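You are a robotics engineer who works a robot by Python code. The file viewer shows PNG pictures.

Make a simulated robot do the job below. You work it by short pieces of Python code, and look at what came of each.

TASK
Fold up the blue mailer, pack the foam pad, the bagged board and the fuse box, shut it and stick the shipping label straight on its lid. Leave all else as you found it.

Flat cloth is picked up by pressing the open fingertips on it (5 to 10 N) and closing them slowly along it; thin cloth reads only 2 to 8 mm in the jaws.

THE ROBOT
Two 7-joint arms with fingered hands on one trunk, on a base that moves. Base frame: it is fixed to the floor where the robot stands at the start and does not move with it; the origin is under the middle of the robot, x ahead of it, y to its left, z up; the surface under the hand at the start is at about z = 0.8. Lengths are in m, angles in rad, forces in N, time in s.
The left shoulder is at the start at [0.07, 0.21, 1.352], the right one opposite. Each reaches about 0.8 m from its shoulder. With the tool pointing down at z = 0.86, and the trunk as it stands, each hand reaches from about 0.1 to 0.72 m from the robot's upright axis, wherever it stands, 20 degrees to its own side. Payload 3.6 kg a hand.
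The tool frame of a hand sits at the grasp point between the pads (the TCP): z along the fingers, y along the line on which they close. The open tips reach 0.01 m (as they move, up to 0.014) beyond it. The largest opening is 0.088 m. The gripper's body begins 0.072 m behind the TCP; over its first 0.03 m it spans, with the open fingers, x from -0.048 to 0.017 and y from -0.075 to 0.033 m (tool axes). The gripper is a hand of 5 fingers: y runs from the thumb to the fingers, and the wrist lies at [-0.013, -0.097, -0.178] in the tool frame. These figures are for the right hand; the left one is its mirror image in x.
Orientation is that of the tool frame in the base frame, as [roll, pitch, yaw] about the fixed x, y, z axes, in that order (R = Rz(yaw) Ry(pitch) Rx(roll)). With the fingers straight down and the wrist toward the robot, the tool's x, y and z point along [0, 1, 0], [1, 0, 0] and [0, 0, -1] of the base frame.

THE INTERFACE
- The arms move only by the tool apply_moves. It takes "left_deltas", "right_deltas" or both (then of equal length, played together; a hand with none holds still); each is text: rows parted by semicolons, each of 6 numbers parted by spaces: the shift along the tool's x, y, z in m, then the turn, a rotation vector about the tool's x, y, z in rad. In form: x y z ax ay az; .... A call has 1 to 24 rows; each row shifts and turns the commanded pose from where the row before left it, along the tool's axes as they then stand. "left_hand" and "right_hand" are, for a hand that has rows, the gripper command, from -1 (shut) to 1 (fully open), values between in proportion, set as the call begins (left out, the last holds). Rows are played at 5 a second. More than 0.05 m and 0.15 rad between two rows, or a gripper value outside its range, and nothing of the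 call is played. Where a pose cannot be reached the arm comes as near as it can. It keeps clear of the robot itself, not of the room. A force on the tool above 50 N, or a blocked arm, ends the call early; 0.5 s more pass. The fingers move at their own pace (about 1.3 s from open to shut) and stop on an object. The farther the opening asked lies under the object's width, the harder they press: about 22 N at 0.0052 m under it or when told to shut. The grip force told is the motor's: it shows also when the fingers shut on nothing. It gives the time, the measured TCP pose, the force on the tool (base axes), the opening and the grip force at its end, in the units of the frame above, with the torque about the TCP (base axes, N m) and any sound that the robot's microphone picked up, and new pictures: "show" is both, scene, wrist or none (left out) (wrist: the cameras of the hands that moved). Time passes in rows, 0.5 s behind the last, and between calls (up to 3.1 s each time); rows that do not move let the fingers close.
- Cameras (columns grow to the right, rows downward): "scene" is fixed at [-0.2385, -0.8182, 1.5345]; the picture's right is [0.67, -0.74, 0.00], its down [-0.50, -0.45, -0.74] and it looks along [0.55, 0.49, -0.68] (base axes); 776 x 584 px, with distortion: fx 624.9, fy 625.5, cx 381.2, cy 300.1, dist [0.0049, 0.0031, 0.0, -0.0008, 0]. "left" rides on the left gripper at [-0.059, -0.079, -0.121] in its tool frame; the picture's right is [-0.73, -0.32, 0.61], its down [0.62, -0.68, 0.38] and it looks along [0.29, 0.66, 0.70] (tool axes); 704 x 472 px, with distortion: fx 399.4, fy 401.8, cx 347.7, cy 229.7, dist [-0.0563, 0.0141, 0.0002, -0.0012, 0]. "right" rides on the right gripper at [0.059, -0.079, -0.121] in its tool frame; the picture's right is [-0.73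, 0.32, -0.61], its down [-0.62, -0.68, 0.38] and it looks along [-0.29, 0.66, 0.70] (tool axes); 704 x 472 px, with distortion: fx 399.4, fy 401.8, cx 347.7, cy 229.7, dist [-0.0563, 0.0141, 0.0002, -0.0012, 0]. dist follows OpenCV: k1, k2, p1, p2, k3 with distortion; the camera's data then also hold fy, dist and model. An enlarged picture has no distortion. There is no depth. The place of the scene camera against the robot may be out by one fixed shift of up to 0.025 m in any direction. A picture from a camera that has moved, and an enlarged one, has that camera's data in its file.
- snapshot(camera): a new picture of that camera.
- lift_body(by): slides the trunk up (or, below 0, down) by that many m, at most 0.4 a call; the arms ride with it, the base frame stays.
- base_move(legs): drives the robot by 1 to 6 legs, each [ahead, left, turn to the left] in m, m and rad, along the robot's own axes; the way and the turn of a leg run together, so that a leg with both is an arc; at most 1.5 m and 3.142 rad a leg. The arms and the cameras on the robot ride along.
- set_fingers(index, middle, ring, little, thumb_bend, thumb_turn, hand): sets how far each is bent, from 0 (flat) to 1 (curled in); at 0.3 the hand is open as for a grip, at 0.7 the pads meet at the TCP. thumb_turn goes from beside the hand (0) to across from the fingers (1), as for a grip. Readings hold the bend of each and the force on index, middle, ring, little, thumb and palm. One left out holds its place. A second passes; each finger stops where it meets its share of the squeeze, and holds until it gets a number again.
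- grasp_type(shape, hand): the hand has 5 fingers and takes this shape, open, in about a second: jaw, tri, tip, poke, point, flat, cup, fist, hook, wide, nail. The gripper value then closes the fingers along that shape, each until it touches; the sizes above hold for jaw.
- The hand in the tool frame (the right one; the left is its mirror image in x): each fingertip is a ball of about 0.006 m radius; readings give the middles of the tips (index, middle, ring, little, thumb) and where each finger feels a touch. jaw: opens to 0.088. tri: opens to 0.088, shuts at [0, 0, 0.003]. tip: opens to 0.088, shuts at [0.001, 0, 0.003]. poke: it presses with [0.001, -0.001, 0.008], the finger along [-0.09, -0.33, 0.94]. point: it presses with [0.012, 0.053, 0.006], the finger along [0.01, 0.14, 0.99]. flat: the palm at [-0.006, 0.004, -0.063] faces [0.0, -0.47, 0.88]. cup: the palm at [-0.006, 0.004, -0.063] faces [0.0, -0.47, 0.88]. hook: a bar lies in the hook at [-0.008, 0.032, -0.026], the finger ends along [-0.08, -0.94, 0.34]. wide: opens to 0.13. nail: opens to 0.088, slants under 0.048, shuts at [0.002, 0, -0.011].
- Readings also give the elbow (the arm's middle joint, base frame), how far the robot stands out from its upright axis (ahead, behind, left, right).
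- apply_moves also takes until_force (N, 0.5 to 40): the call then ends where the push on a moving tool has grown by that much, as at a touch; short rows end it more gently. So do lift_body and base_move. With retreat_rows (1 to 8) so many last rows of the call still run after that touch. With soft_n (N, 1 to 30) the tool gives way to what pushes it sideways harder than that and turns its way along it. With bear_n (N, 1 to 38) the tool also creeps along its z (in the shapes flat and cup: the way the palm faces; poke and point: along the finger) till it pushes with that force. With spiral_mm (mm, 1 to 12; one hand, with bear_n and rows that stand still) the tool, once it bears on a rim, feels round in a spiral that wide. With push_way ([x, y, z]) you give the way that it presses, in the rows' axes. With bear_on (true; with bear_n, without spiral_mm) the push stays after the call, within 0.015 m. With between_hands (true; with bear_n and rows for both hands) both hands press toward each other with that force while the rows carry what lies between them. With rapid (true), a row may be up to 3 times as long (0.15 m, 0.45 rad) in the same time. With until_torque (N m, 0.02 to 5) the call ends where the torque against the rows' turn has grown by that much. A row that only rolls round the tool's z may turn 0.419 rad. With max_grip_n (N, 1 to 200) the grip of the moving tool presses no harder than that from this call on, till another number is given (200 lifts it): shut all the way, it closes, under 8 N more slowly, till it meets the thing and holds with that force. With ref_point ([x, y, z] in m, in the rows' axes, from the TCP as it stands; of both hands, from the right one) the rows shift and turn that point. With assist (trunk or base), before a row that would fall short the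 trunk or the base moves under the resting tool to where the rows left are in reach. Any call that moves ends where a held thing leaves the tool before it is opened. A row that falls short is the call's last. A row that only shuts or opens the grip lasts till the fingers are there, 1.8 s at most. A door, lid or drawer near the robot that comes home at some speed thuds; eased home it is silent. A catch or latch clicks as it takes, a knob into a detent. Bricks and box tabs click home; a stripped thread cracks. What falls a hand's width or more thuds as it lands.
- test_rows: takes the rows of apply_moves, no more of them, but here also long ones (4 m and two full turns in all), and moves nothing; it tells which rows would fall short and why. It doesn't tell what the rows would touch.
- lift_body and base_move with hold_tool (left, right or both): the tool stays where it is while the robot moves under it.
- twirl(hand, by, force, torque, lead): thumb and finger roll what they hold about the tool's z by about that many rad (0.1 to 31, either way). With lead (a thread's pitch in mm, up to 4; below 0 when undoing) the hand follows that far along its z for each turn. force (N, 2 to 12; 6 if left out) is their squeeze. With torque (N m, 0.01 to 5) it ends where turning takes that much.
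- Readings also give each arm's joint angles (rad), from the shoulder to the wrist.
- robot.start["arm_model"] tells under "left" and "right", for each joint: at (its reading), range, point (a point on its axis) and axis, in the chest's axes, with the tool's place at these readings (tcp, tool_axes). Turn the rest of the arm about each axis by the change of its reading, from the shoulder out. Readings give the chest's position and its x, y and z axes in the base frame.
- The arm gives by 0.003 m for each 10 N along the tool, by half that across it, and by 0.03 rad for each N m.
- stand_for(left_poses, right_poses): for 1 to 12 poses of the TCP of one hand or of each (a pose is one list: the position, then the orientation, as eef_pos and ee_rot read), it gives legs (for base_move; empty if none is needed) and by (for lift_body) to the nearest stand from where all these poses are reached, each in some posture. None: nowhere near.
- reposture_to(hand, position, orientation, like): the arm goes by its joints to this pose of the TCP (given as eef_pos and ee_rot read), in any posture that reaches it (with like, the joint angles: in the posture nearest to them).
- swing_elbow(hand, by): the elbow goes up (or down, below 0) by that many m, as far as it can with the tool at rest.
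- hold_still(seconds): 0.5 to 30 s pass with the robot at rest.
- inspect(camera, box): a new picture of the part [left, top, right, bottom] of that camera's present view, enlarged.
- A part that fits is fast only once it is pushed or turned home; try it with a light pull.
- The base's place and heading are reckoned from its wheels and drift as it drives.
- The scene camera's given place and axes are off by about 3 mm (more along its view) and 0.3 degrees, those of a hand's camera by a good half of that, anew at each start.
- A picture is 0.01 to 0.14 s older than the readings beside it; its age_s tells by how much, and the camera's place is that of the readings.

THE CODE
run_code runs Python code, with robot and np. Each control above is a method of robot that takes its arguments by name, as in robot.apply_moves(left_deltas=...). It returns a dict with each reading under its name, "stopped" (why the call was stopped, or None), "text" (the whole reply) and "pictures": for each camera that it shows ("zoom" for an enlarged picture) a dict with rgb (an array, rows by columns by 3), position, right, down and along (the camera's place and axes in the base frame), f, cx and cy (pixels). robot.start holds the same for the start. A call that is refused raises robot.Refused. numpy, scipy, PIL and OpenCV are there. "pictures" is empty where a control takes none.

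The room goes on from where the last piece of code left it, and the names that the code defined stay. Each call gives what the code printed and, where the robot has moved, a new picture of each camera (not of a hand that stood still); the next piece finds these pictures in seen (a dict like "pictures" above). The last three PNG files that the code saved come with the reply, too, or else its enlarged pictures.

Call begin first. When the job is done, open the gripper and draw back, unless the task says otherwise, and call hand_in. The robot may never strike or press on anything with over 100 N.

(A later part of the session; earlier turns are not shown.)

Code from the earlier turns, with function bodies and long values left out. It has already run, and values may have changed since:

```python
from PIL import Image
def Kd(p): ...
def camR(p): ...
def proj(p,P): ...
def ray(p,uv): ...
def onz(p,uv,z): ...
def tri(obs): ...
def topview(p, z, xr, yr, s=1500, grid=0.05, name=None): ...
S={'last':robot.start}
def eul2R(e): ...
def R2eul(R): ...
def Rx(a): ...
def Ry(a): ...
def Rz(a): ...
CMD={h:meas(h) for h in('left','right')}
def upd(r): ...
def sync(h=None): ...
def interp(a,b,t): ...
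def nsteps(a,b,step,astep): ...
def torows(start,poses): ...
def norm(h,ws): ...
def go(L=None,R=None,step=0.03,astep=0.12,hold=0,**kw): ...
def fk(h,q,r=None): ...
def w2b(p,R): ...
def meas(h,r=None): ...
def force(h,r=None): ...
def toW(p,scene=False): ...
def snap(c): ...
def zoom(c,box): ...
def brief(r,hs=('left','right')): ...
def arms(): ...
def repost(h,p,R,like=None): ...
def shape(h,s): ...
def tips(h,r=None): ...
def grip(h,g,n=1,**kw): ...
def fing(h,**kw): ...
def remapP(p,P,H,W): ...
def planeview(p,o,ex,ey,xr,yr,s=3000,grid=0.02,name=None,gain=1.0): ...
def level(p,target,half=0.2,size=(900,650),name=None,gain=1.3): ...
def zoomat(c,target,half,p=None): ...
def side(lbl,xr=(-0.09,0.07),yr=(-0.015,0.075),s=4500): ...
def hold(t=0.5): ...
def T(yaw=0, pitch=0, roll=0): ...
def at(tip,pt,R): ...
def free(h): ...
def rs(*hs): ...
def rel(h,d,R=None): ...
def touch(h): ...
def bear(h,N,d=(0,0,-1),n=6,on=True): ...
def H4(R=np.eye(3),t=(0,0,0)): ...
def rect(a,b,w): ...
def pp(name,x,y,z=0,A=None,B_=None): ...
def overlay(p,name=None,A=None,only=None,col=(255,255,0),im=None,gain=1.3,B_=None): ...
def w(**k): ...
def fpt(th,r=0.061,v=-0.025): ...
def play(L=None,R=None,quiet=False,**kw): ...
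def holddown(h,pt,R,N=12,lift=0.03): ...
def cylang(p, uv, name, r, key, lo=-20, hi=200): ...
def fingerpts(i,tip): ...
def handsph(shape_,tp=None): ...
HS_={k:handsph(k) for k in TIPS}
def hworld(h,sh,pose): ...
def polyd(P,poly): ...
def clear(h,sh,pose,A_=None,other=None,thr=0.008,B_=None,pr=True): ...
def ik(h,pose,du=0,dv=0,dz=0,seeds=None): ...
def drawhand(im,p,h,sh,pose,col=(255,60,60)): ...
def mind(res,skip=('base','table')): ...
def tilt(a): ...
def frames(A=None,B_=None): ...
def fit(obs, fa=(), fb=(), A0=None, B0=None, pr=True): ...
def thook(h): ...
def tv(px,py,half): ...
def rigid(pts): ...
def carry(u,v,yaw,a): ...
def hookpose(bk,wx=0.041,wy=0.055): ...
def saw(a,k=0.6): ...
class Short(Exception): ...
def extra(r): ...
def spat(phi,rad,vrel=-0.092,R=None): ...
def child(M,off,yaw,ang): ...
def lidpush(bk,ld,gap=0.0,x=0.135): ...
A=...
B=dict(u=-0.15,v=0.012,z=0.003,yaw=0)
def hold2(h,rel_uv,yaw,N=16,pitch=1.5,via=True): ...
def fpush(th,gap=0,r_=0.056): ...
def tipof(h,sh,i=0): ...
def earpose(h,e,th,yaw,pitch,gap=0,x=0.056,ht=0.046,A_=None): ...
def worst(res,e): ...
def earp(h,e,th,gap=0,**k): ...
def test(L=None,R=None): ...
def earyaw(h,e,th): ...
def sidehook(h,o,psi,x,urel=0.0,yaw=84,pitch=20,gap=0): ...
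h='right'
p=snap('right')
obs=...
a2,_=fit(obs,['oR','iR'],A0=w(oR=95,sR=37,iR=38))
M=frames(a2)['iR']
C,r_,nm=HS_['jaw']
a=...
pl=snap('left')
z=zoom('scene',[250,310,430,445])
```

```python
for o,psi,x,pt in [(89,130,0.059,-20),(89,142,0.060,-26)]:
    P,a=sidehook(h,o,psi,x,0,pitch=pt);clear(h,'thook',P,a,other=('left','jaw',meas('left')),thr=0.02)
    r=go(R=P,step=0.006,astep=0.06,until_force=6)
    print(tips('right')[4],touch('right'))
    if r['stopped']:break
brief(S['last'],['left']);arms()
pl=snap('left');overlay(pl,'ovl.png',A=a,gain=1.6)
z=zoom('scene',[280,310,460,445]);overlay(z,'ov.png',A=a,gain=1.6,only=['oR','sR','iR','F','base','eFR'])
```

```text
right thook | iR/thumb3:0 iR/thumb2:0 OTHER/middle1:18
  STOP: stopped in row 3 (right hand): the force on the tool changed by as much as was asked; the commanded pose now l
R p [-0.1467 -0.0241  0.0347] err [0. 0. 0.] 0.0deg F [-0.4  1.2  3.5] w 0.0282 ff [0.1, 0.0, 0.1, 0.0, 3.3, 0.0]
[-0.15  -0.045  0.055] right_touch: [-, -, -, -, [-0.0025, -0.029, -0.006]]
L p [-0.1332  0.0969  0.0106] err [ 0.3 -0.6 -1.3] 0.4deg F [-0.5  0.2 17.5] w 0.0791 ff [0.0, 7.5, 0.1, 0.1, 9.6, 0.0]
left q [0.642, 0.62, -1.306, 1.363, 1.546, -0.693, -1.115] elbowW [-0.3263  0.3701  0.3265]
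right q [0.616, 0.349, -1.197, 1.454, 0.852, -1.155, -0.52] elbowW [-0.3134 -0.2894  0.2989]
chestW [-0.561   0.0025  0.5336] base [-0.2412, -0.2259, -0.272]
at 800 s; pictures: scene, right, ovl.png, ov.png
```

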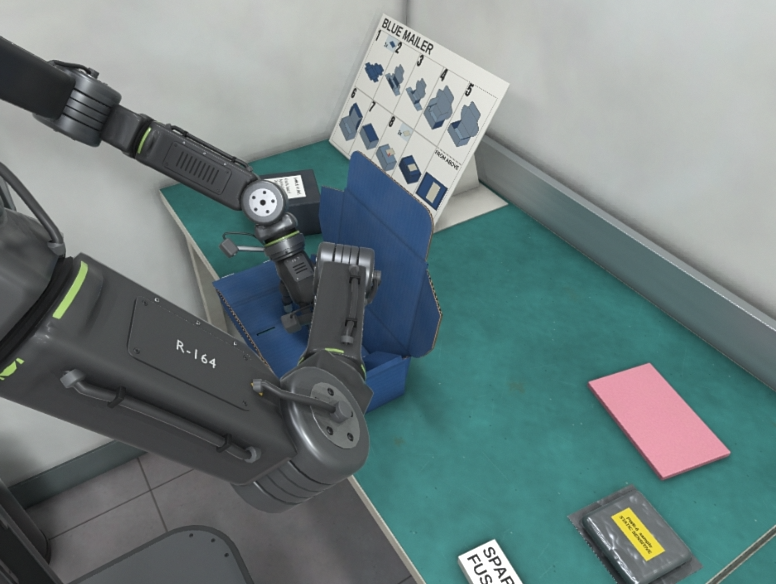

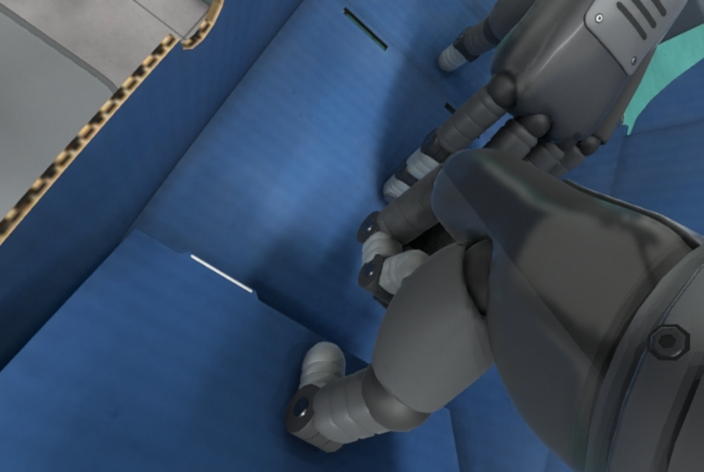

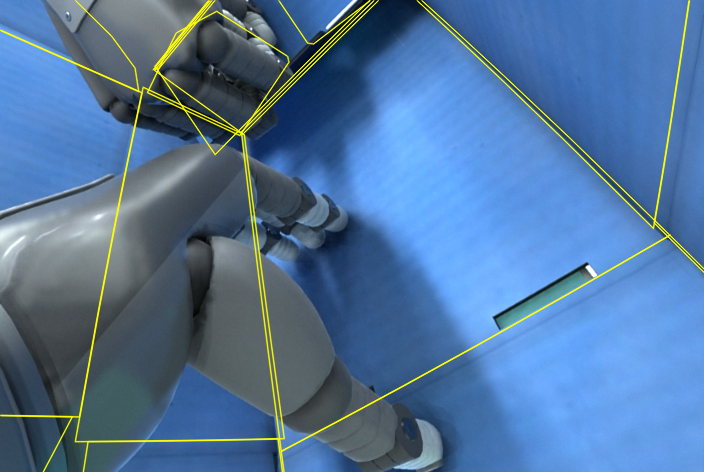

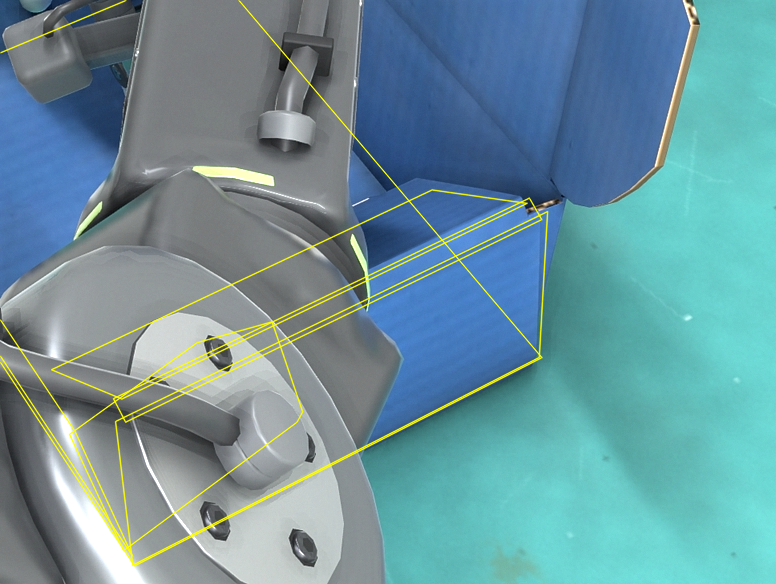

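```python
PP=[]
for o,psi,x,pt in [(88,110,0.058,-10),(82,95,0.057,0),(70,85,0.056,10),(58,78,0.056,15)]:
    P,a=sidehook(h,o,psi,x,0,pitch=pt);PP.append(P);print(P[0].round(3))
for P in PP:
    r=go(R=P,step=0.01,astep=0.08)
    print(tips('right')[4],touch('right'))
p=snap('right');overlay(p,'ov.png',A=a,gain=1.6)
```

```text
[-0.147 -0.018  0.054]
[-0.147 -0.026  0.08 ]
[-0.147 -0.05   0.103]
[-0.147 -0.079  0.113]
R p [-0.1462 -0.02    0.0541] err [ 0.9 -1.8  0.2] 0.8deg F [0.7 0.4 0.5] w 0.0282 ff [0.1, 0.1, 0.1, 0.1, 0.5, 0.1]
[-0.1498 -0.0441  0.0704] right_touch: [-, -, -, -, [-0.003, -0.0292, -0.0056]]
R p [-0.1458 -0.0281  0.0812] err [ 1.1 -2.3  0.8] 0.8deg F [-0.3  0.6 -0.1] w 0.0282 ff [0.1, 0.0, 0.0, 0.0, 0.1, 0.1]
[-0.1497 -0.0547  0.0931] None
R p [-0.1466 -0.0534  0.1022] err [ 0.1 -3.1 -0.5] 0.7deg F [-0.7 -0.2  1.2] w 0.0282 ff [0.0, 0.0, 0.0, 0.1, 0.0, 0.1]
[-0.1506 -0.0816  0.1093] None
R p [-0.1469 -0.0813  0.113 ] err [-0.3 -2.8  0.2] 0.8deg F [-0.2  0.  -0.2] w 0.0282 ff [0.1, 0.0, 0.1, 0.0, 0.1, 0.0]
[-0.151  -0.11    0.1175] None
at 808 s; pictures: scene, right, ov.png
```

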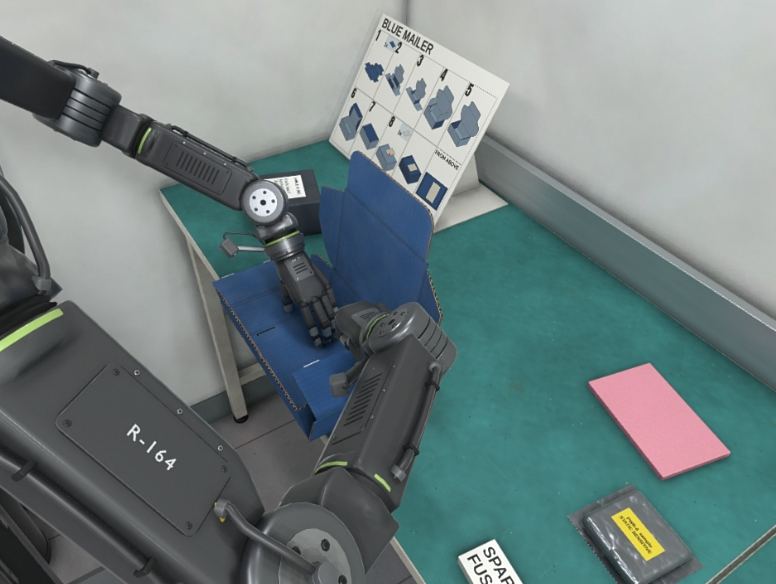

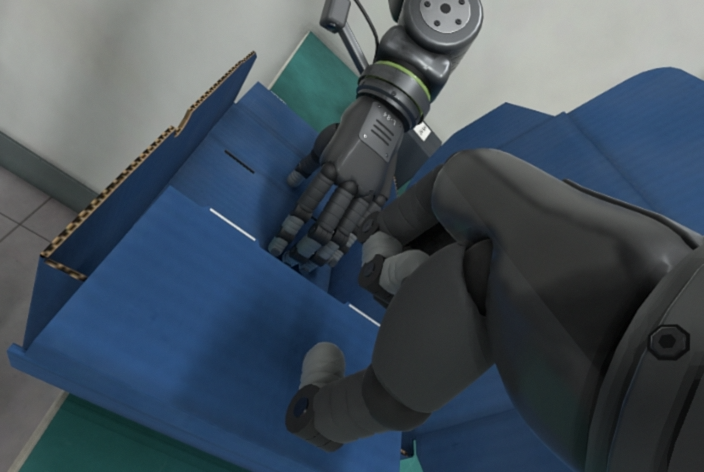

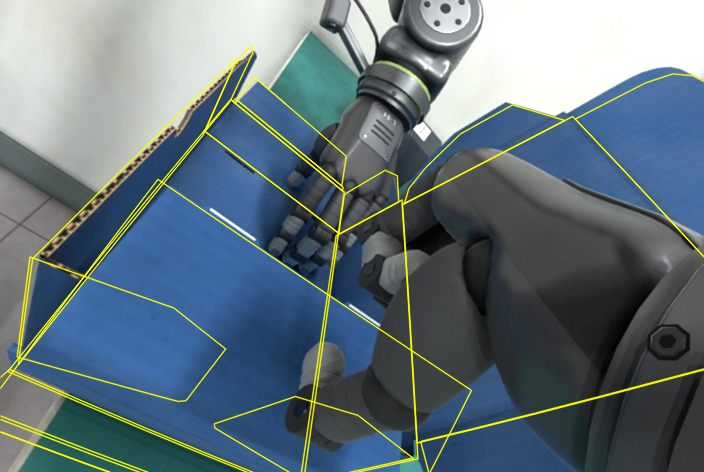

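```python
go(R=(np.array([-0.15,-0.15,0.17]),T(84,25)),step=0.02);shape('right','jaw');grip('right',1.0,3,quiet=True);rs('right')
p=snap('right');pl=snap('left');z=zoom('scene',[270,310,450,445])
Image.fromarray(np.clip(z['rgb']*1.6,0,255).astype(np.uint8)).save('z.png')
Image.fromarray(np.clip(pl['rgb']*1.6,0,255).astype(np.uint8)).save('l.png')
Image.fromarray(np.clip(p['rgb']*1.8,0,255).astype(np.uint8)).save('r.png')
```

```text
R p [-0.1503 -0.1532  0.1675] err [-0.3 -3.2 -2.5] 0.6deg F [-0.6  0.3 -0.5] w 0.0282 ff [0.0, 0.0, 0.0, 0.1, 0.1, 0.1]
at 815 s; pictures: scene, right, z.png, l.png, r.png
```

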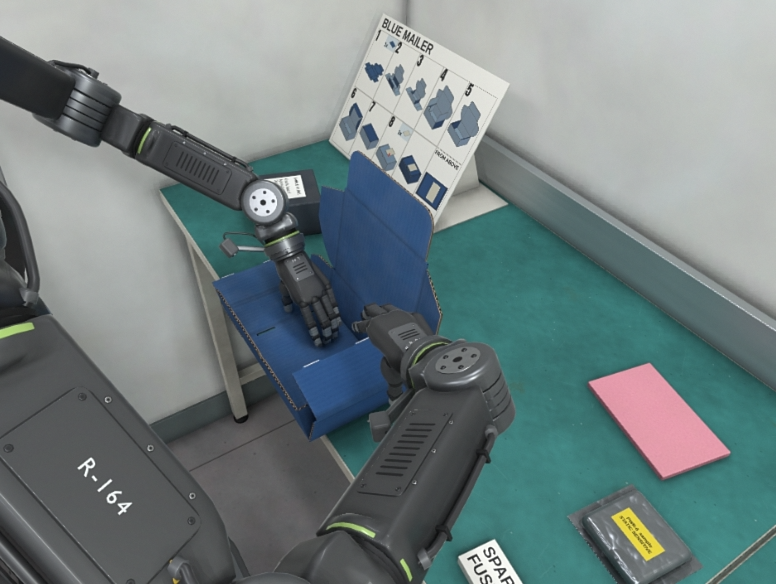

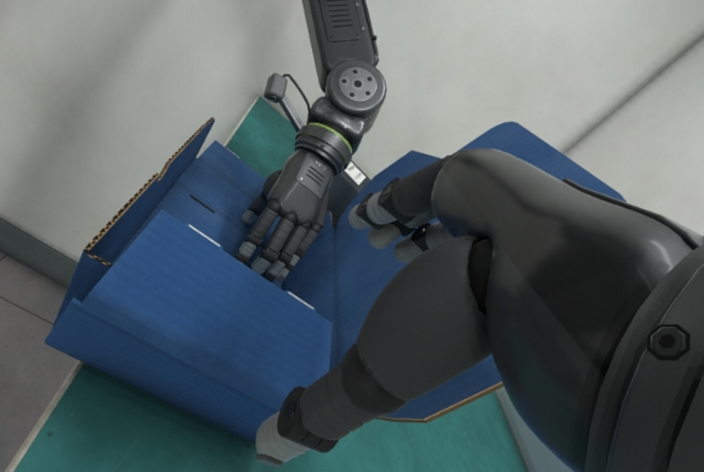

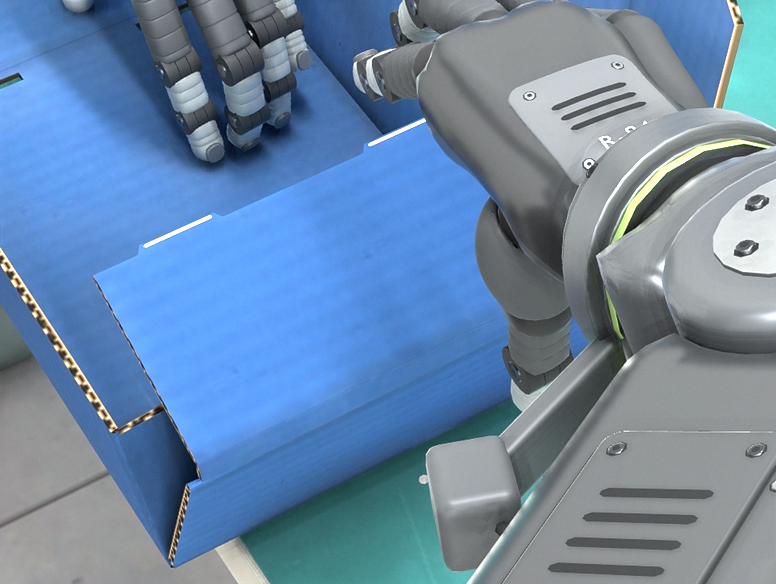

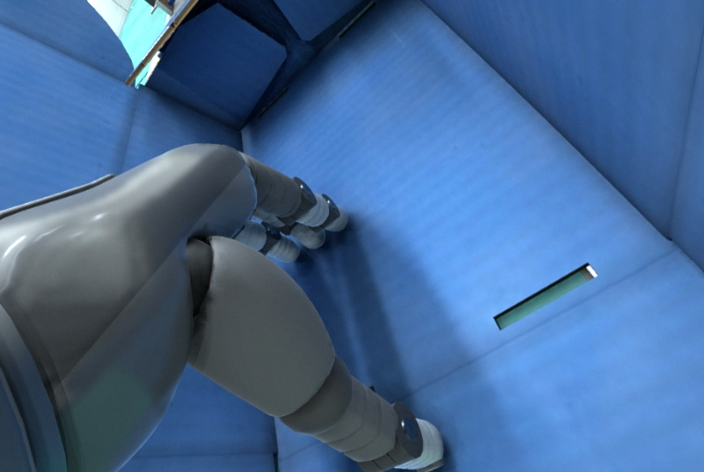

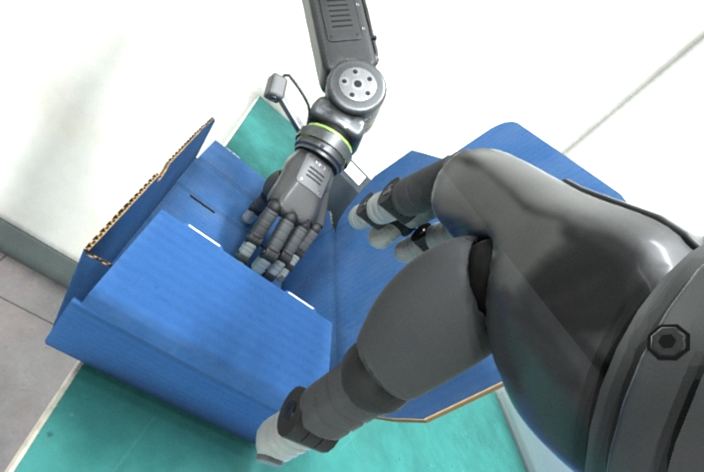

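```python
obs=[(p,'iR',(0.073,-0.073,-0.003),(162,210)),(p,'iR',(0.073,0.073,-0.003),(332,323)),(z,'iR',(0.073,-0.073,-0.003),(95,276)),(pl,'iR',(0.073,0.073,0),(128,84)),
(z,'iR',(0,-0.073,-0.003),(200,478)),(z,'oR',(0.075,-0.0778,-0.003),(190,484)),(p,'oR',(0.075,-0.0778,-0.003),(74,299)),(z,'F',(0.0745,0.1115,-0.0015),(113,431)),(p,'F',(0.0745,0.1115,-0.0015),(86,250)),(p,'F',(0.0745,-0.1115,-0.0015),(214,118)),(z,'oR',(0,-0.0778,-0.003),(172,567)),(p,'oR',(0,-0.0778,-0.003),(45,342))]
a2,b2=fit(obs,['oR','sR','iR','F'],['u','v'],A0=w(oR=62,sR=45,iR=45))
overlay(p,'ov.png',A=a2,B_=b2,gain=1.6);overlay(z,'ovz.png',A=a2,B_=b2,gain=1.6);overlay(pl,'ovl.png',A=a2,B_=b2,gain=1.6)
```

```text
{'oR': np.float64(72.3), 'sR': np.float64(-32.9), 'iR': np.float64(128.9), 'F': np.float64(82.6)} {'u': np.float64(-0.151), 'v': np.float64(0.015)} res [ -8.  -7.   6.   3.   1.   3.   1.  -2.  11.  -8.  -0.  -4.  -7.  -4.   2.  -9.  -4.  -5. -13.   4.   0.  -0.  -8.  -0.]
at 815 s; pictures: ov.png, ovz.png, ovl.png
```

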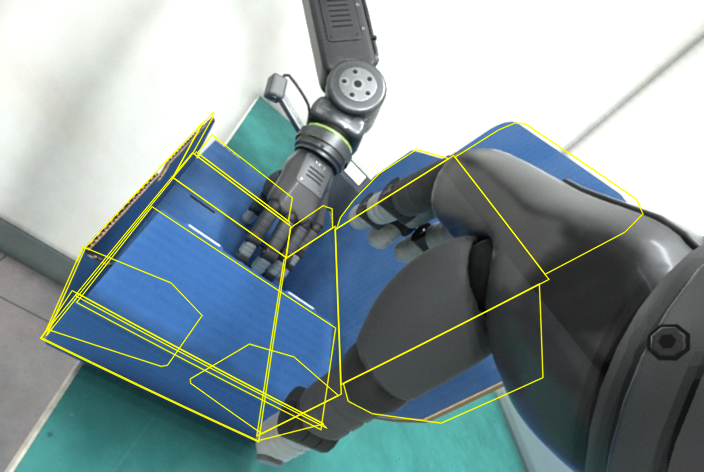

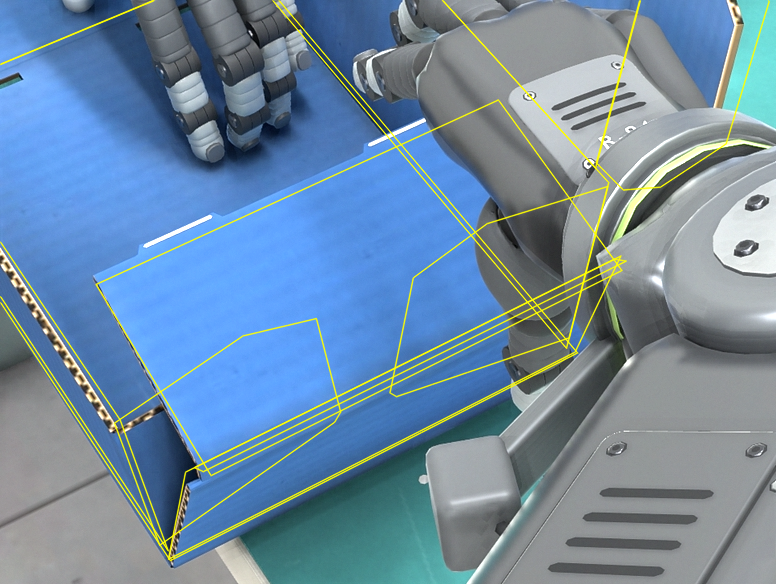

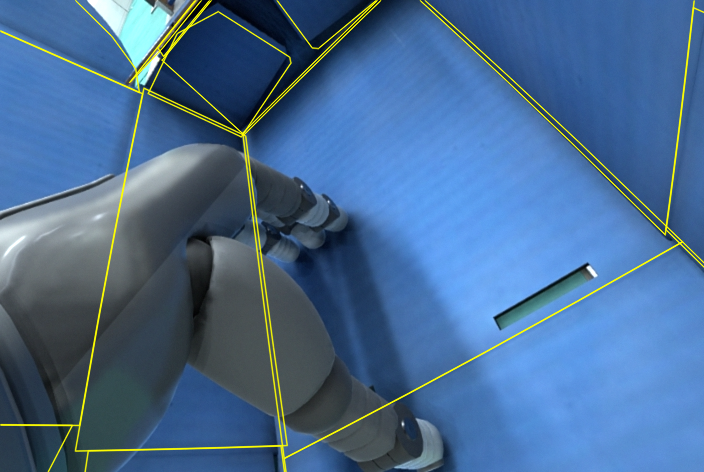

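```python
A.update(oR=71,sR=48,iR=49,F=82,Bk=82)
def pinchpose(h,o,psi,dt,xf,extra_=0.0,urel=-0.006,yaw=90):
    s='L' if h=='left' else 'R';sg=1 if h=='left' else -1
    a=w(**{'o'+s:o,'s'+s:psi/2,'i'+s:psi/2})
    t=pp('o'+s,0.075-dt,-sg*urel,-0.009,a);f=pp('i'+s,xf,-sg*urel,-0.009,a)
    d=f-t;L=np.linalg.norm(d);pt=np.degrees(np.arctan2(d[2],np.hypot(d[0],d[1])))
    R=T(-sg*yaw+B['yaw'],pt);p_=(t+f)/2-R@np.array([0,0,0.002])
    wd=L-0.012+extra_
    return (p_,R),a,wd,pt
def gw(wd): return float(np.clip(wd/0.044-1,-1,1))
PLAN=[(71,97,0.035,0.050),(82,105,0.037,0.050),(90,115,0.04,0.05),(90,130,0.043,0.051),(90,145,0.046,0.052),(90,160,0.049,0.053),(90,170,0.051,0.053),(90,180,0.053,0.053)]
for pl_ in PLAN:
    P,a,wd,pt=pinchpose('right',*pl_);print(pl_,P[0].round(3),'w %.4f g %.2f pitch %.0f'%(wd,gw(wd),pt),ik('right',P)[:2],end=' ')
    clear('right','jaw' if wd>0.066 else 'half' if wd>0.022 else 'shut',P,a,other=('left','jaw',meas('left')),thr=0.006)
```

```text
(71, 97, 0.035, 0.05) [-0.156 -0.102  0.068] w 0.0644 g 0.46 pitch 52 (np.float64(0.0), array([ 0.37,  0.49, -0.76,  0.89,  2.42, -1.38, -2.16])) right half | oR/thumb3:-6 iR/index3:-6 iR/middle3:-6 iR/ring3:-6 oR/thumb2:2 iR/little3:3 iR/index2:5 iR/middle2:6
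(82, 105, 0.037, 0.05) [-0.156 -0.089  0.062] w 0.0616 g 0.40 pitch 37 (np.float64(0.0), array([ 0.31,  0.55, -0.72,  1.19,  2.12, -1.13, -1.9 ])) right half | iR/index3:-6 iR/middle3:-6 iR/ring3:-6 oR/thumb3:-6 oR/thumb2:2 iR/little3:2 iR/index2:5
(90, 115, 0.04, 0.05) [-0.156 -0.081  0.053] w 0.0575 g 0.31 pitch 26 (np.float64(0.0), array([ 0.37,  0.61, -0.88,  1.34,  1.96, -0.94, -1.68])) right half | oR/thumb3:-6 iR/index3:-6 iR/middle3:-6 iR/ring3:-5 iR/little3:2 oR/thumb2:2 eFR/thumb3:4 iR/index2:5
(90, 130, 0.043, 0.051) [-0.156 -0.083  0.045] w 0.0497 g 0.13 pitch 18 (np.float64(0.0), array([ 0.43,  0.64, -0.99,  1.39,  1.83, -0.86, -1.53])) right half | oR/thumb3:-5 iR/middle3:-5 iR/index3:-5 iR/ring3:-3 iR/little3:3 oR/thumb2:4
(90, 145, 0.046, 0.052) [-0.156 -0.086  0.038] w 0.0401 g -0.09 pitch 11 (np.float64(0.0), array([ 0.51,  0.66, -1.11,  1.44,  1.7 , -0.81, -1.37])) right half | iR/middle3:0 iR/index3:0 oR/thumb3:0 iR/ring3:1 iR/little3:6
(90, 160, 0.049, 0.053) [-0.156 -0.091  0.031] w 0.0287 g -0.35 pitch 4 (np.float64(0.0), array([ 0.58,  0.67, -1.22,  1.47,  1.57, -0.78, -1.19])) right half | iR/middle3:5 iR/index3:5 oR/thumb3:6 iR/ring3:6
(90, 170, 0.051, 0.053) [-0.156 -0.096  0.028] w 0.0201 g -0.54 pitch 1 (np.float64(0.0), array([ 0.59,  0.66, -1.22,  1.48,  1.48, -0.8 , -1.12])) right shut | oR/thumb3:-6 iR/index3:-6 iR/little3:-6 iR/ring3:-5 iR/middle3:-5 iR/index2:-4 eFR/index3:-4 iR/little2:-3 oR/thumb2:-2 eFR/index2:0 iR/ring2:0 eBR/ring3:1
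(90, 180, 0.053, 0.053) [-0.156 -0.1    0.026] w 0.0110 g -0.75 pitch 0 (np.float64(0.0), array([ 0.62,  0.67, -1.27,  1.48,  1.48, -0.78, -1.1 ])) right shut | eFR/index3:-6 iR/ring3:-6 iR/middle3:-6 iR/index3:-6 oR/thumb3:-5 eFR/index2:-4 iR/little3:-4 eBR/ring3:-3 iR/little2:-2 iR/index2:-2 eBR/little3:-1 iR/little1:-1
at 815 s; pictures: none, as the robot has not moved
```

```python
h='right'
P,a,wd,pt=pinchpose(h,*PLAN[0])
pre=(P[0]-P[1][:,2]*0.055,P[1])
clear(h,'jaw',pre,a,thr=0.015);clear(h,'jaw',P,a,thr=0.012)
go(R=[(pre[0]+[0,0,0.03],P[1]),pre],step=0.02,astep=0.1,until_force=6);rs(h)
go(R=P,step=0.01,until_force=4)
grip(h,gw(wd+0.002),3,max_grip_n=14);print(tips(h),touch(h));arms()
```

```text
right jaw | 
right jaw | iR/middle3:7 iR/index3:7 iR/ring3:9 oR/thumb3:11
R p [-0.1553 -0.146   0.103 ] err [ 0.7 -0.5  0.9] 0.4deg F [ 0.3  0.4 -0.9] w 0.0833 ff [0.0, 0.0, 0.0, 0.0, 0.0, 0.1]
R p [-0.1561 -0.1031  0.0688] err [-0.1 -0.9  0.6] 0.3deg F [1.1 0.6 0.4] w 0.0833 ff [0.1, 0.0, 0.0, 0.1, 0.0, 0.0]
R p [-0.1561 -0.103   0.0688] err [-0.1 -0.8  0.6] 0.3deg F [-0.3  0.4  0.5] w 0.0645 ff [0.0, 0.0, 0.1, 0.1, 0.1, 0.0]
[[-0.1607 -0.0753  0.0975]
 [-0.1474 -0.0755  0.0973]
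 [-0.1319 -0.0785  0.101 ]
 [-0.12   -0.0882  0.1074]
 [-0.1559 -0.1262  0.0361]] None
left q [0.641, 0.62, -1.306, 1.363, 1.548, -0.693, -1.117] elbowW [-0.3274  0.3697  0.3236]
right q [0.339, 0.473, -0.702, 0.909, 2.365, -1.391, -2.136] elbowW [-0.3771 -0.332   0.2796]
chestW [-0.5608  0.0027  0.5332] base [-0.2412, -0.2259, -0.272]
at 825 s; pictures: scene, right
```

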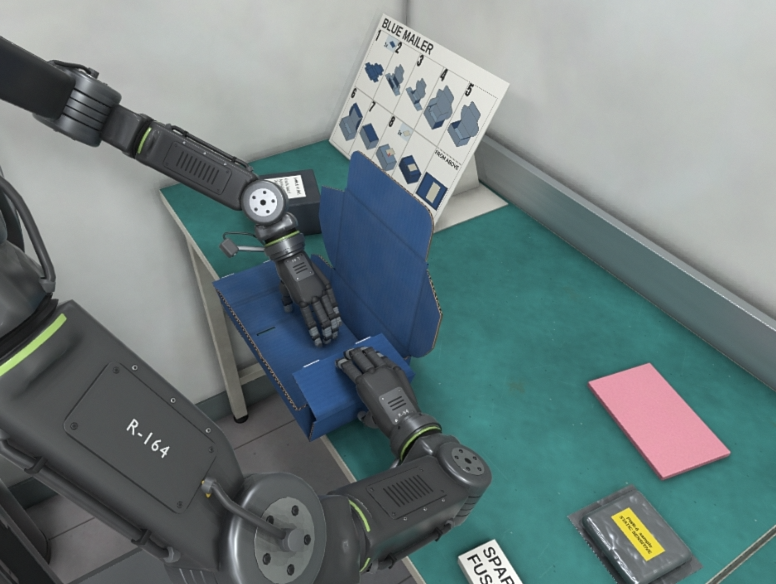

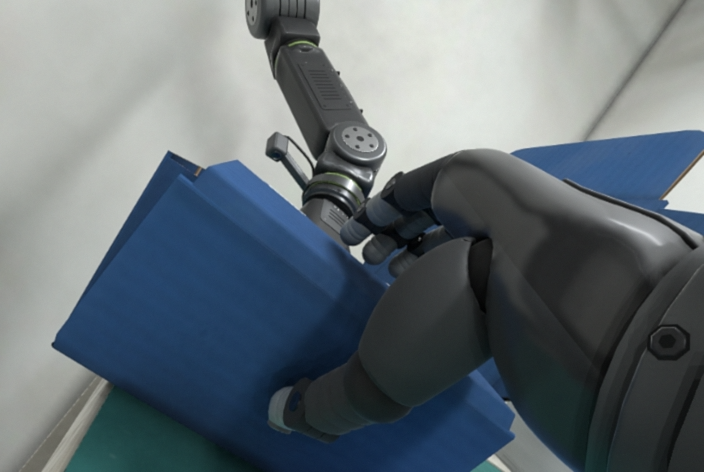

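```python
def pstep(h,pl_,ex=0.0,F=10,**k):
    P,a,wd,pt=pinchpose(h,*pl_,extra_=ex,**k)
    r=go(**{('L' if h=='left' else 'R'):P},step=0.006,astep=0.05,until_force=F,**{h+'_hand':gw(wd)})
    t=tips(h);print('   ',pl_,'wd %.4f'%wd,'mid',t[1].round(3),'th',t[4].round(3),touch(h),[l for l in r['text'].split('\n') if 'sound' in l.lower() or 'click' in l.lower()])
    return r,a
for pl_ in PLAN[1:5]:
    r,a=pstep(h,pl_)
    if r['stopped']:break
brief(S['last'],['left'])
pl=snap('left');overlay(pl,'ovl.png',A=a,gain=1.6)
```

```text
R p [-0.1557 -0.0885  0.0634] err [0.3 0.2 1.4] 0.2deg F [0.8 0.1 1.5] w 0.0601 ff [0.6, 0.5, 0.1, 0.1, 0.0, 0.0]
    (82, 105, 0.037, 0.05) wd 0.0616 mid [-0.146 -0.057  0.084] th [-0.155 -0.117  0.039] right_touch: [[0.0048, 0.0325, 0.0069], [-0.0084, 0.0335, 0.007], -, -, -] []
R p [-0.1574 -0.0809  0.0536] err [-1.4  0.1  0.3] 0.4deg F [-0.1 -0.   1.2] w 0.0541 ff [0.9, 0.4, 0.1, 0.0, 0.3, 0.0]
    (90, 115, 0.04, 0.05) wd 0.0575 mid [-0.148 -0.048  0.066] th [-0.157 -0.11   0.037] right_touch: [[0.0049, 0.0299, 0.0063], [-0.0089, 0.0305, 0.0053], -, -, [0.0005, -0.0282, 0.0054]] []
R p [-0.1561 -0.084   0.0458] err [-0.1 -1.2  0.7] 0.2deg F [ 0.2 -1.5  1.7] w 0.0421 ff [0.9, 0.2, 0.0, 0.0, 2.6, 0.1]
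    (90, 130, 0.043, 0.051) wd 0.0497 mid [-0.147 -0.057  0.052] th [-0.157 -0.108  0.035] right_touch: [[0.0054, 0.0234, 0.0059], -, -, -, [0.0002, -0.0224, 0.0038]] []
R p [-0.1566 -0.0853  0.0385] err [-0.6  1.   1. ] 0.4deg F [-0.4 -0.3  3.7] w 0.0375 ff [1.7, 0.4, 0.1, 0.0, 1.2, 0.0]
    (90, 145, 0.046, 0.052) wd 0.0401 mid [-0.147 -0.061  0.041] th [-0.157 -0.107  0.032] right_touch: [[0.004, 0.0197, 0.0047], [-0.0091, 0.0196, 0.0051], -, -, [-0.0003, -0.0184, 0.0033]] []
L p [-0.1336  0.0963  0.0112] err [-0.1 -1.3 -0.7] 0.3deg F [-0.9 -0.2 16.6] w 0.079 ff [0.1, 8.3, 0.1, 0.1, 8.4, 0.0]
at 835 s; pictures: scene, right, ovl.png
```

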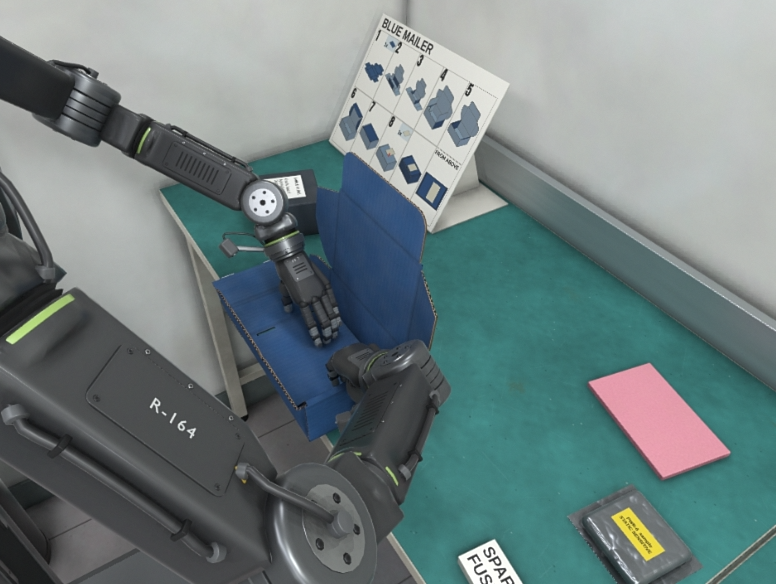

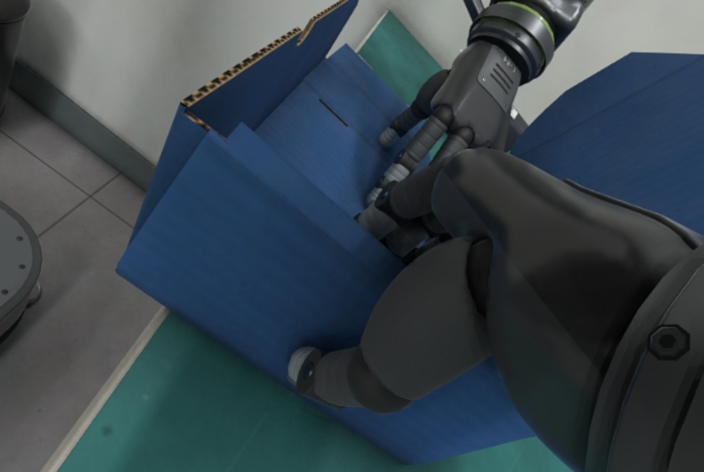

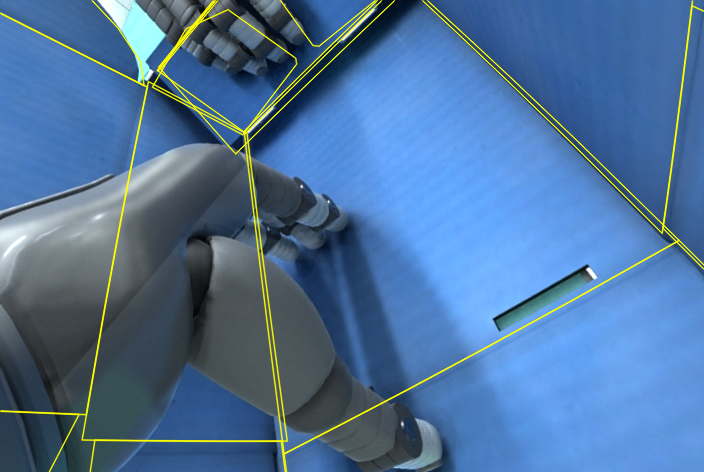

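```python
for pl_ in PLAN[5:]:
    r,a=pstep(h,pl_)
    if r['stopped']:break
brief(S['last'],['left']);print(r['text'][-700:])
pl=snap('left');overlay(pl,'ovl.png',A=a,gain=1.6)
```

```text
R p [-0.1556 -0.0906  0.0344] err [0.4 0.8 3.3] 0.7deg F [-0.   0.1  6.8] w 0.0297 ff [7.3, 3.3, 0.4, 0.0, 8.4, 0.0]
    (90, 160, 0.049, 0.053) wd 0.0287 mid [-0.145 -0.069  0.034] th [-0.155 -0.108  0.031] right_touch: [[0.0051, 0.0167, 0.0042], [-0.0098, 0.0177, 0.0041], [-0.0226, 0.0159, 0.0019], -, [-0.0006, -0.013, 0.0024]] []
R p [-0.156  -0.0915  0.0326] err [-0.   4.   4.7] 0.8deg F [-1.   3.9  9.7] w 0.0282 ff [9.9, 5.0, 1.6, 0.0, 10.0, 0.0]
    (90, 170, 0.051, 0.053) wd 0.0201 mid [-0.146 -0.071  0.031] th [-0.156 -0.108  0.03 ] right_touch: [[0.0052, 0.0168, 0.0037], [-0.0098, 0.0172, 0.0035], [-0.0239, 0.0163, 0.0018], -, [0.0002, -0.0121, 0.0022]] []
R p [-0.1572 -0.0926  0.0303] err [-1.2  7.4  4.8] 0.7deg F [-0.4 11.2 13.3] w 0.0283 ff [12.3, 6.8, 2.7, 0.2, 7.8, 0.0]
    (90, 180, 0.053, 0.053) wd 0.0110 mid [-0.148 -0.072  0.028] th [-0.157 -0.108  0.029] right_touch: [[0.0048, 0.0182, 0.004], [-0.0101, 0.018, 0.0047], [-0.0239, 0.0166, 0.0014], -, [0.0, -0.0093, 0.0018]] []
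L p [-0.1345  0.0991  0.0106] err [-0.9  1.5 -1.3] 0.4deg F [ 0.3 -1.  14. ] w 0.0777 ff [0.1, 5.7, 0.0, 0.1, 9.1, 0.0]
4, 0.0027], [-0.0097, 0.0205, 0.0023], [-0.0231, 0.0216, -0.0001], [-0.0362, 0.0183, -0.0099], [-0.0005, -0.0152, 0.0014]]
right_touch: [[0.0048, 0.0182, 0.004], [-0.0101, 0.018, 0.0047], [-0.0239, 0.0166, 0.0014], -, [0.0, -0.0093, 0.0018]]
right_joint angles: [0.585, 0.665, -1.215, 1.501, 1.443, -0.813, -1.084]
right_elbow: [-0.1252, -0.6498, 1.1216]
right joints allow a turn about the tool's z of: [2.443, -2.618]
trunk travel left (down, up): [-0.87, 0.07]
robot x, y, heading: [-0.2412, -0.2258, -0.272]
stands out: [0.483, 0.267, 0.44, 0.452]
chest position: [-0.2369, -0.2243, 1.334]
chest axes: [[0.9631, -0.2692, 0.0005], [0.2692, 0.9631, -0.0014], [-0.0001, 0.0015, 1.0]]
stops so far: 1
at 841 s; pictures: scene, right, ovl.png
```

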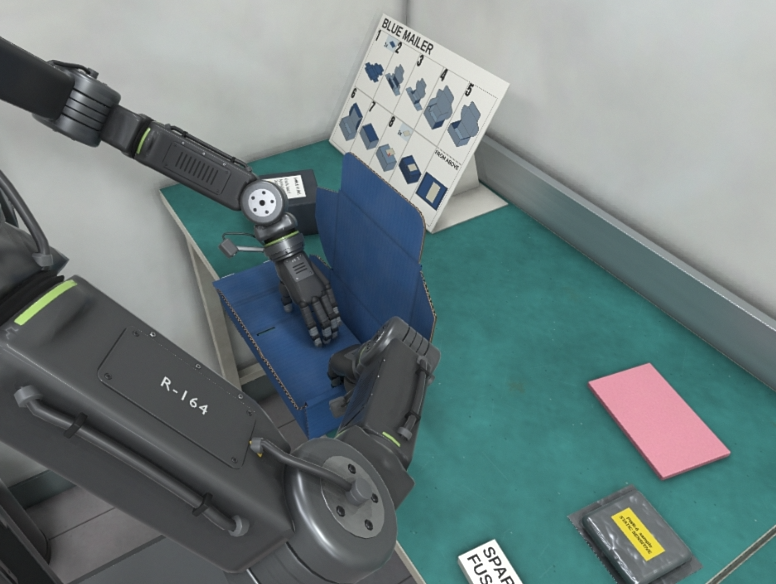

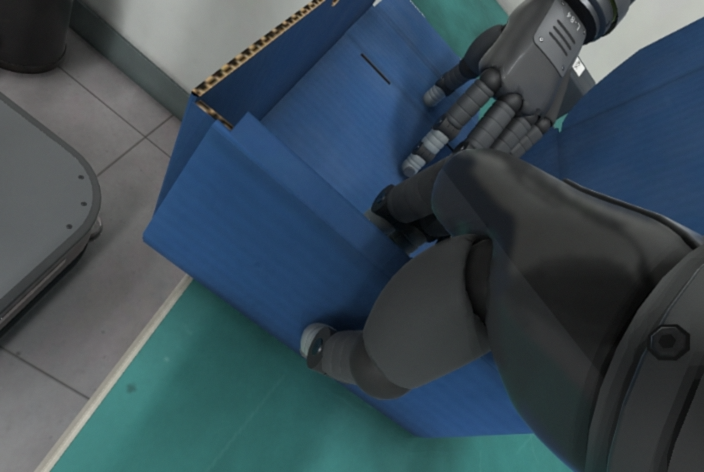

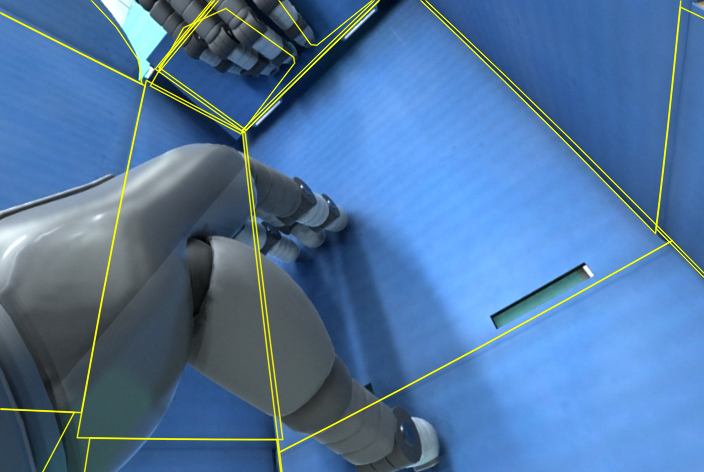

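```python
P=CMD[h]
go(R=(np.array([-0.156,-0.0895,0.0345]),P[1]),step=0.003,hold=2);print(tips(h),touch(h))
zl=zoom('left',[200,0,440,160]);Image.fromarray(np.clip(zl['rgb']*2.6,0,255).astype(np.uint8)).save('zl.png')
zr=zoom('right',[130,60,370,220]);Image.fromarray(np.clip(zr['rgb']*2.0,0,255).astype(np.uint8)).save('zr.png')
z=zoom('scene',[270,350,400,448]);Image.fromarray(np.clip(z['rgb']*1.8,0,255).astype(np.uint8)).save('z.png')
```

```text
R p [-0.1567 -0.0872  0.0339] err [-0.7  2.3 -0.6] 0.2deg F [ 0.2 -1.3  0.6] w 0.0251 ff [6.1, 1.9, 0.7, 0.0, 10.8, 0.1]
[[-0.1612 -0.0695  0.0303]
 [-0.148  -0.0677  0.0317]
 [-0.1337 -0.07    0.0337]
 [-0.1212 -0.0692  0.0436]
 [-0.1554 -0.1047  0.0313]] right_touch: [[0.0035, 0.0149, 0.0035], [-0.0084, 0.0148, 0.0037], [-0.0233, 0.0143, 0.0018], -, [-0.001, -0.0138, 0.0023]]
at 847 s; pictures: scene, right, zl.png, zr.png, z.png
```

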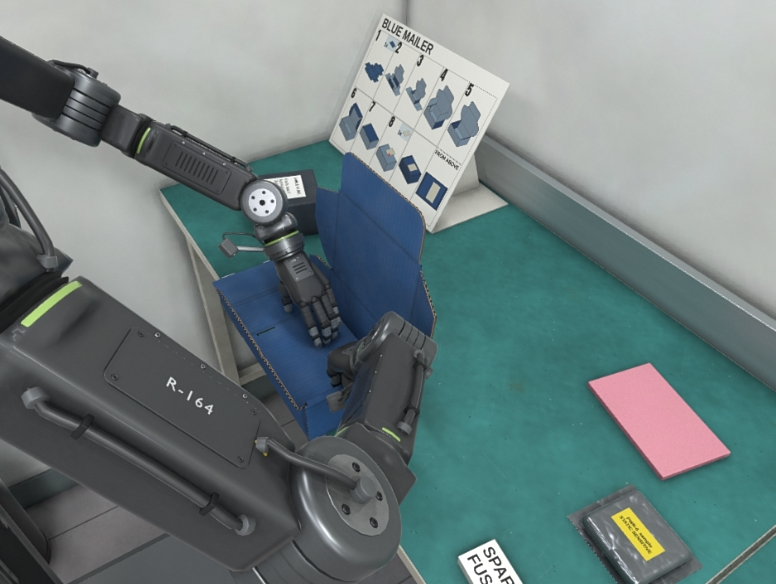

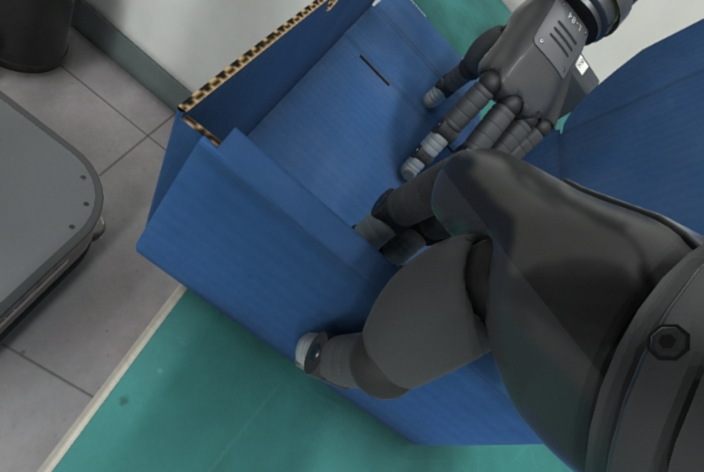

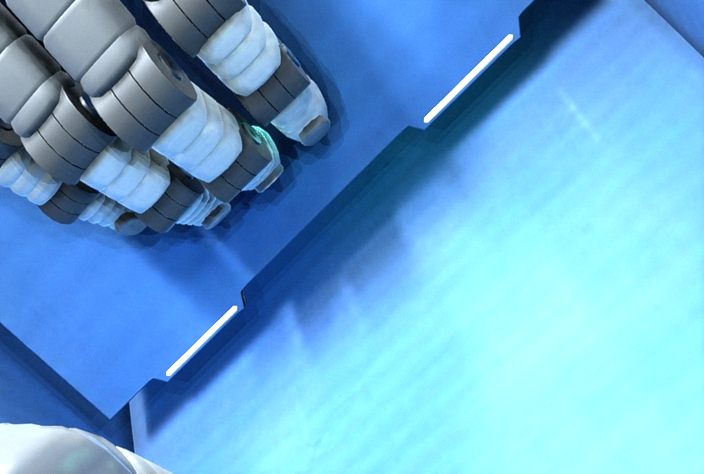

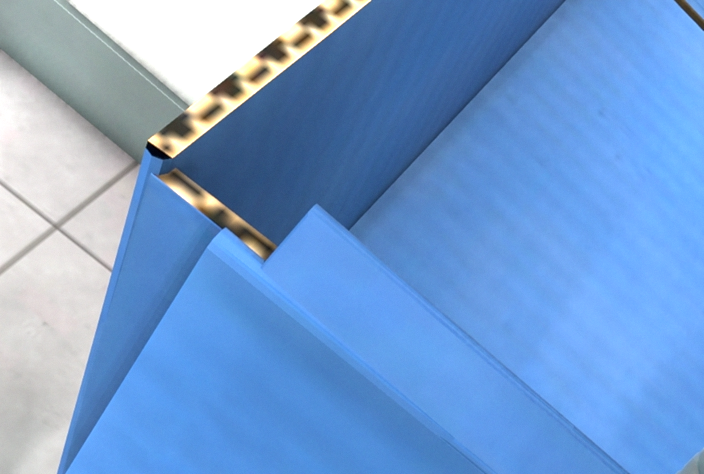

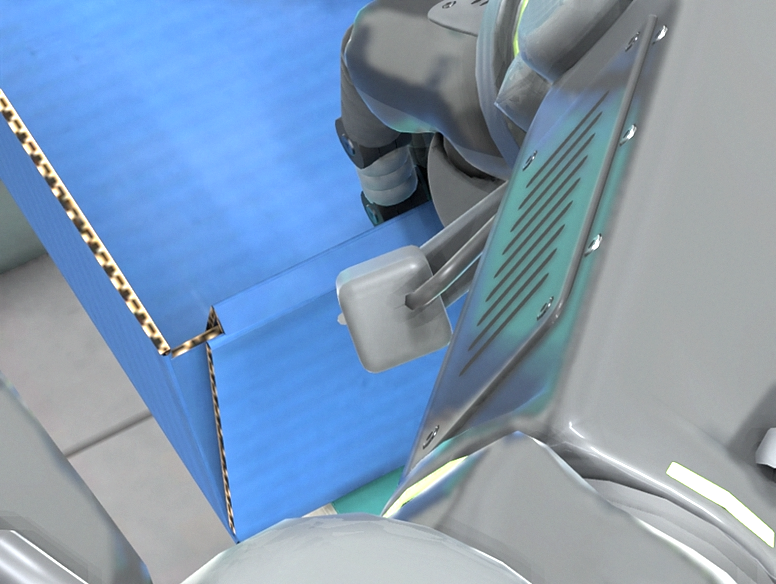

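```python
obs=[(zl,'iR',(0.073,0.073,-0.003),(111,418)),(z,'iR',(0,-0.073,-0.0015),(213,307)),(z,'oR',(0.075,-0.0778,-0.0015),(207,345)),(z,'oR',(0,-0.0778,-0.003),(236,542)),
(zr,'iR',(0,-0.073,-0.0015),(316,205)),(zr,'oR',(0.075,-0.0778,-0.0015),(222,229)),(z,'F',(0.0745,0.1115,-0.0015),(165,354)),(zr,'F',(0.0745,0.1115,-0.0015),(156,150))]
a2,b2=fit(obs,['oR','sR','iR','F'],['u','v'],A0=w(oR=90,sR=70,iR=90))
overlay(zl,'ovl.png',A=a2,B_=b2,gain=2.2);overlay(z,'ovz.png',A=a2,B_=b2,gain=1.6);overlay(zr,'ovr.png',A=a2,B_=b2,gain=1.6)
for uv in [(167,376),(237,306),(426,123),(512,36),(111,418)]:
    print(uv,[onz(zl,uv,zz).round(4) for zz in (0.003,0.008,0.013)])
print(pp('iR',0.073,0.073,-0.003,a2,b2))
```

```text
{'oR': np.float64(90.7), 'sR': np.float64(19.0), 'iR': np.float64(142.3), 'F': np.float64(83.9)} {'u': np.float64(-0.1493), 'v': np.float64(0.0134)} res [ -5.  -3.  16. -12.  10. -10.  13.   3.  -1.  -7.  -9.  -3.  13. -12.  -2.  -7.]
(167, 376) [array([[-0.0871, -0.0923,  0.003 ]]), array([[-0.0915, -0.0818,  0.008 ]]), array([[-0.096 , -0.0714,  0.013 ]])]
(237, 306) [array([[-0.1137, -0.0928,  0.003 ]]), array([[-0.1171, -0.0823,  0.008 ]]), array([[-0.1205, -0.0719,  0.013 ]])]
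(426, 123) [array([[-0.1775, -0.0919,  0.003 ]]), array([[-0.1784, -0.0814,  0.008 ]]), array([[-0.1793, -0.071 ,  0.013 ]])]
(512, 36) [array([[-0.2038, -0.0928,  0.003 ]]), array([[-0.2036, -0.0823,  0.008 ]]), array([[-0.2035, -0.0719,  0.013 ]])]
(111, 418) [array([[-0.065 , -0.0978,  0.003 ]]), array([[-0.0703, -0.0871,  0.008 ]]), array([[-0.0757, -0.0764,  0.013 ]])]
[-0.0763 -0.0751  0.015 ]
at 847 s; pictures: ovl.png, ovz.png, ovr.png
```

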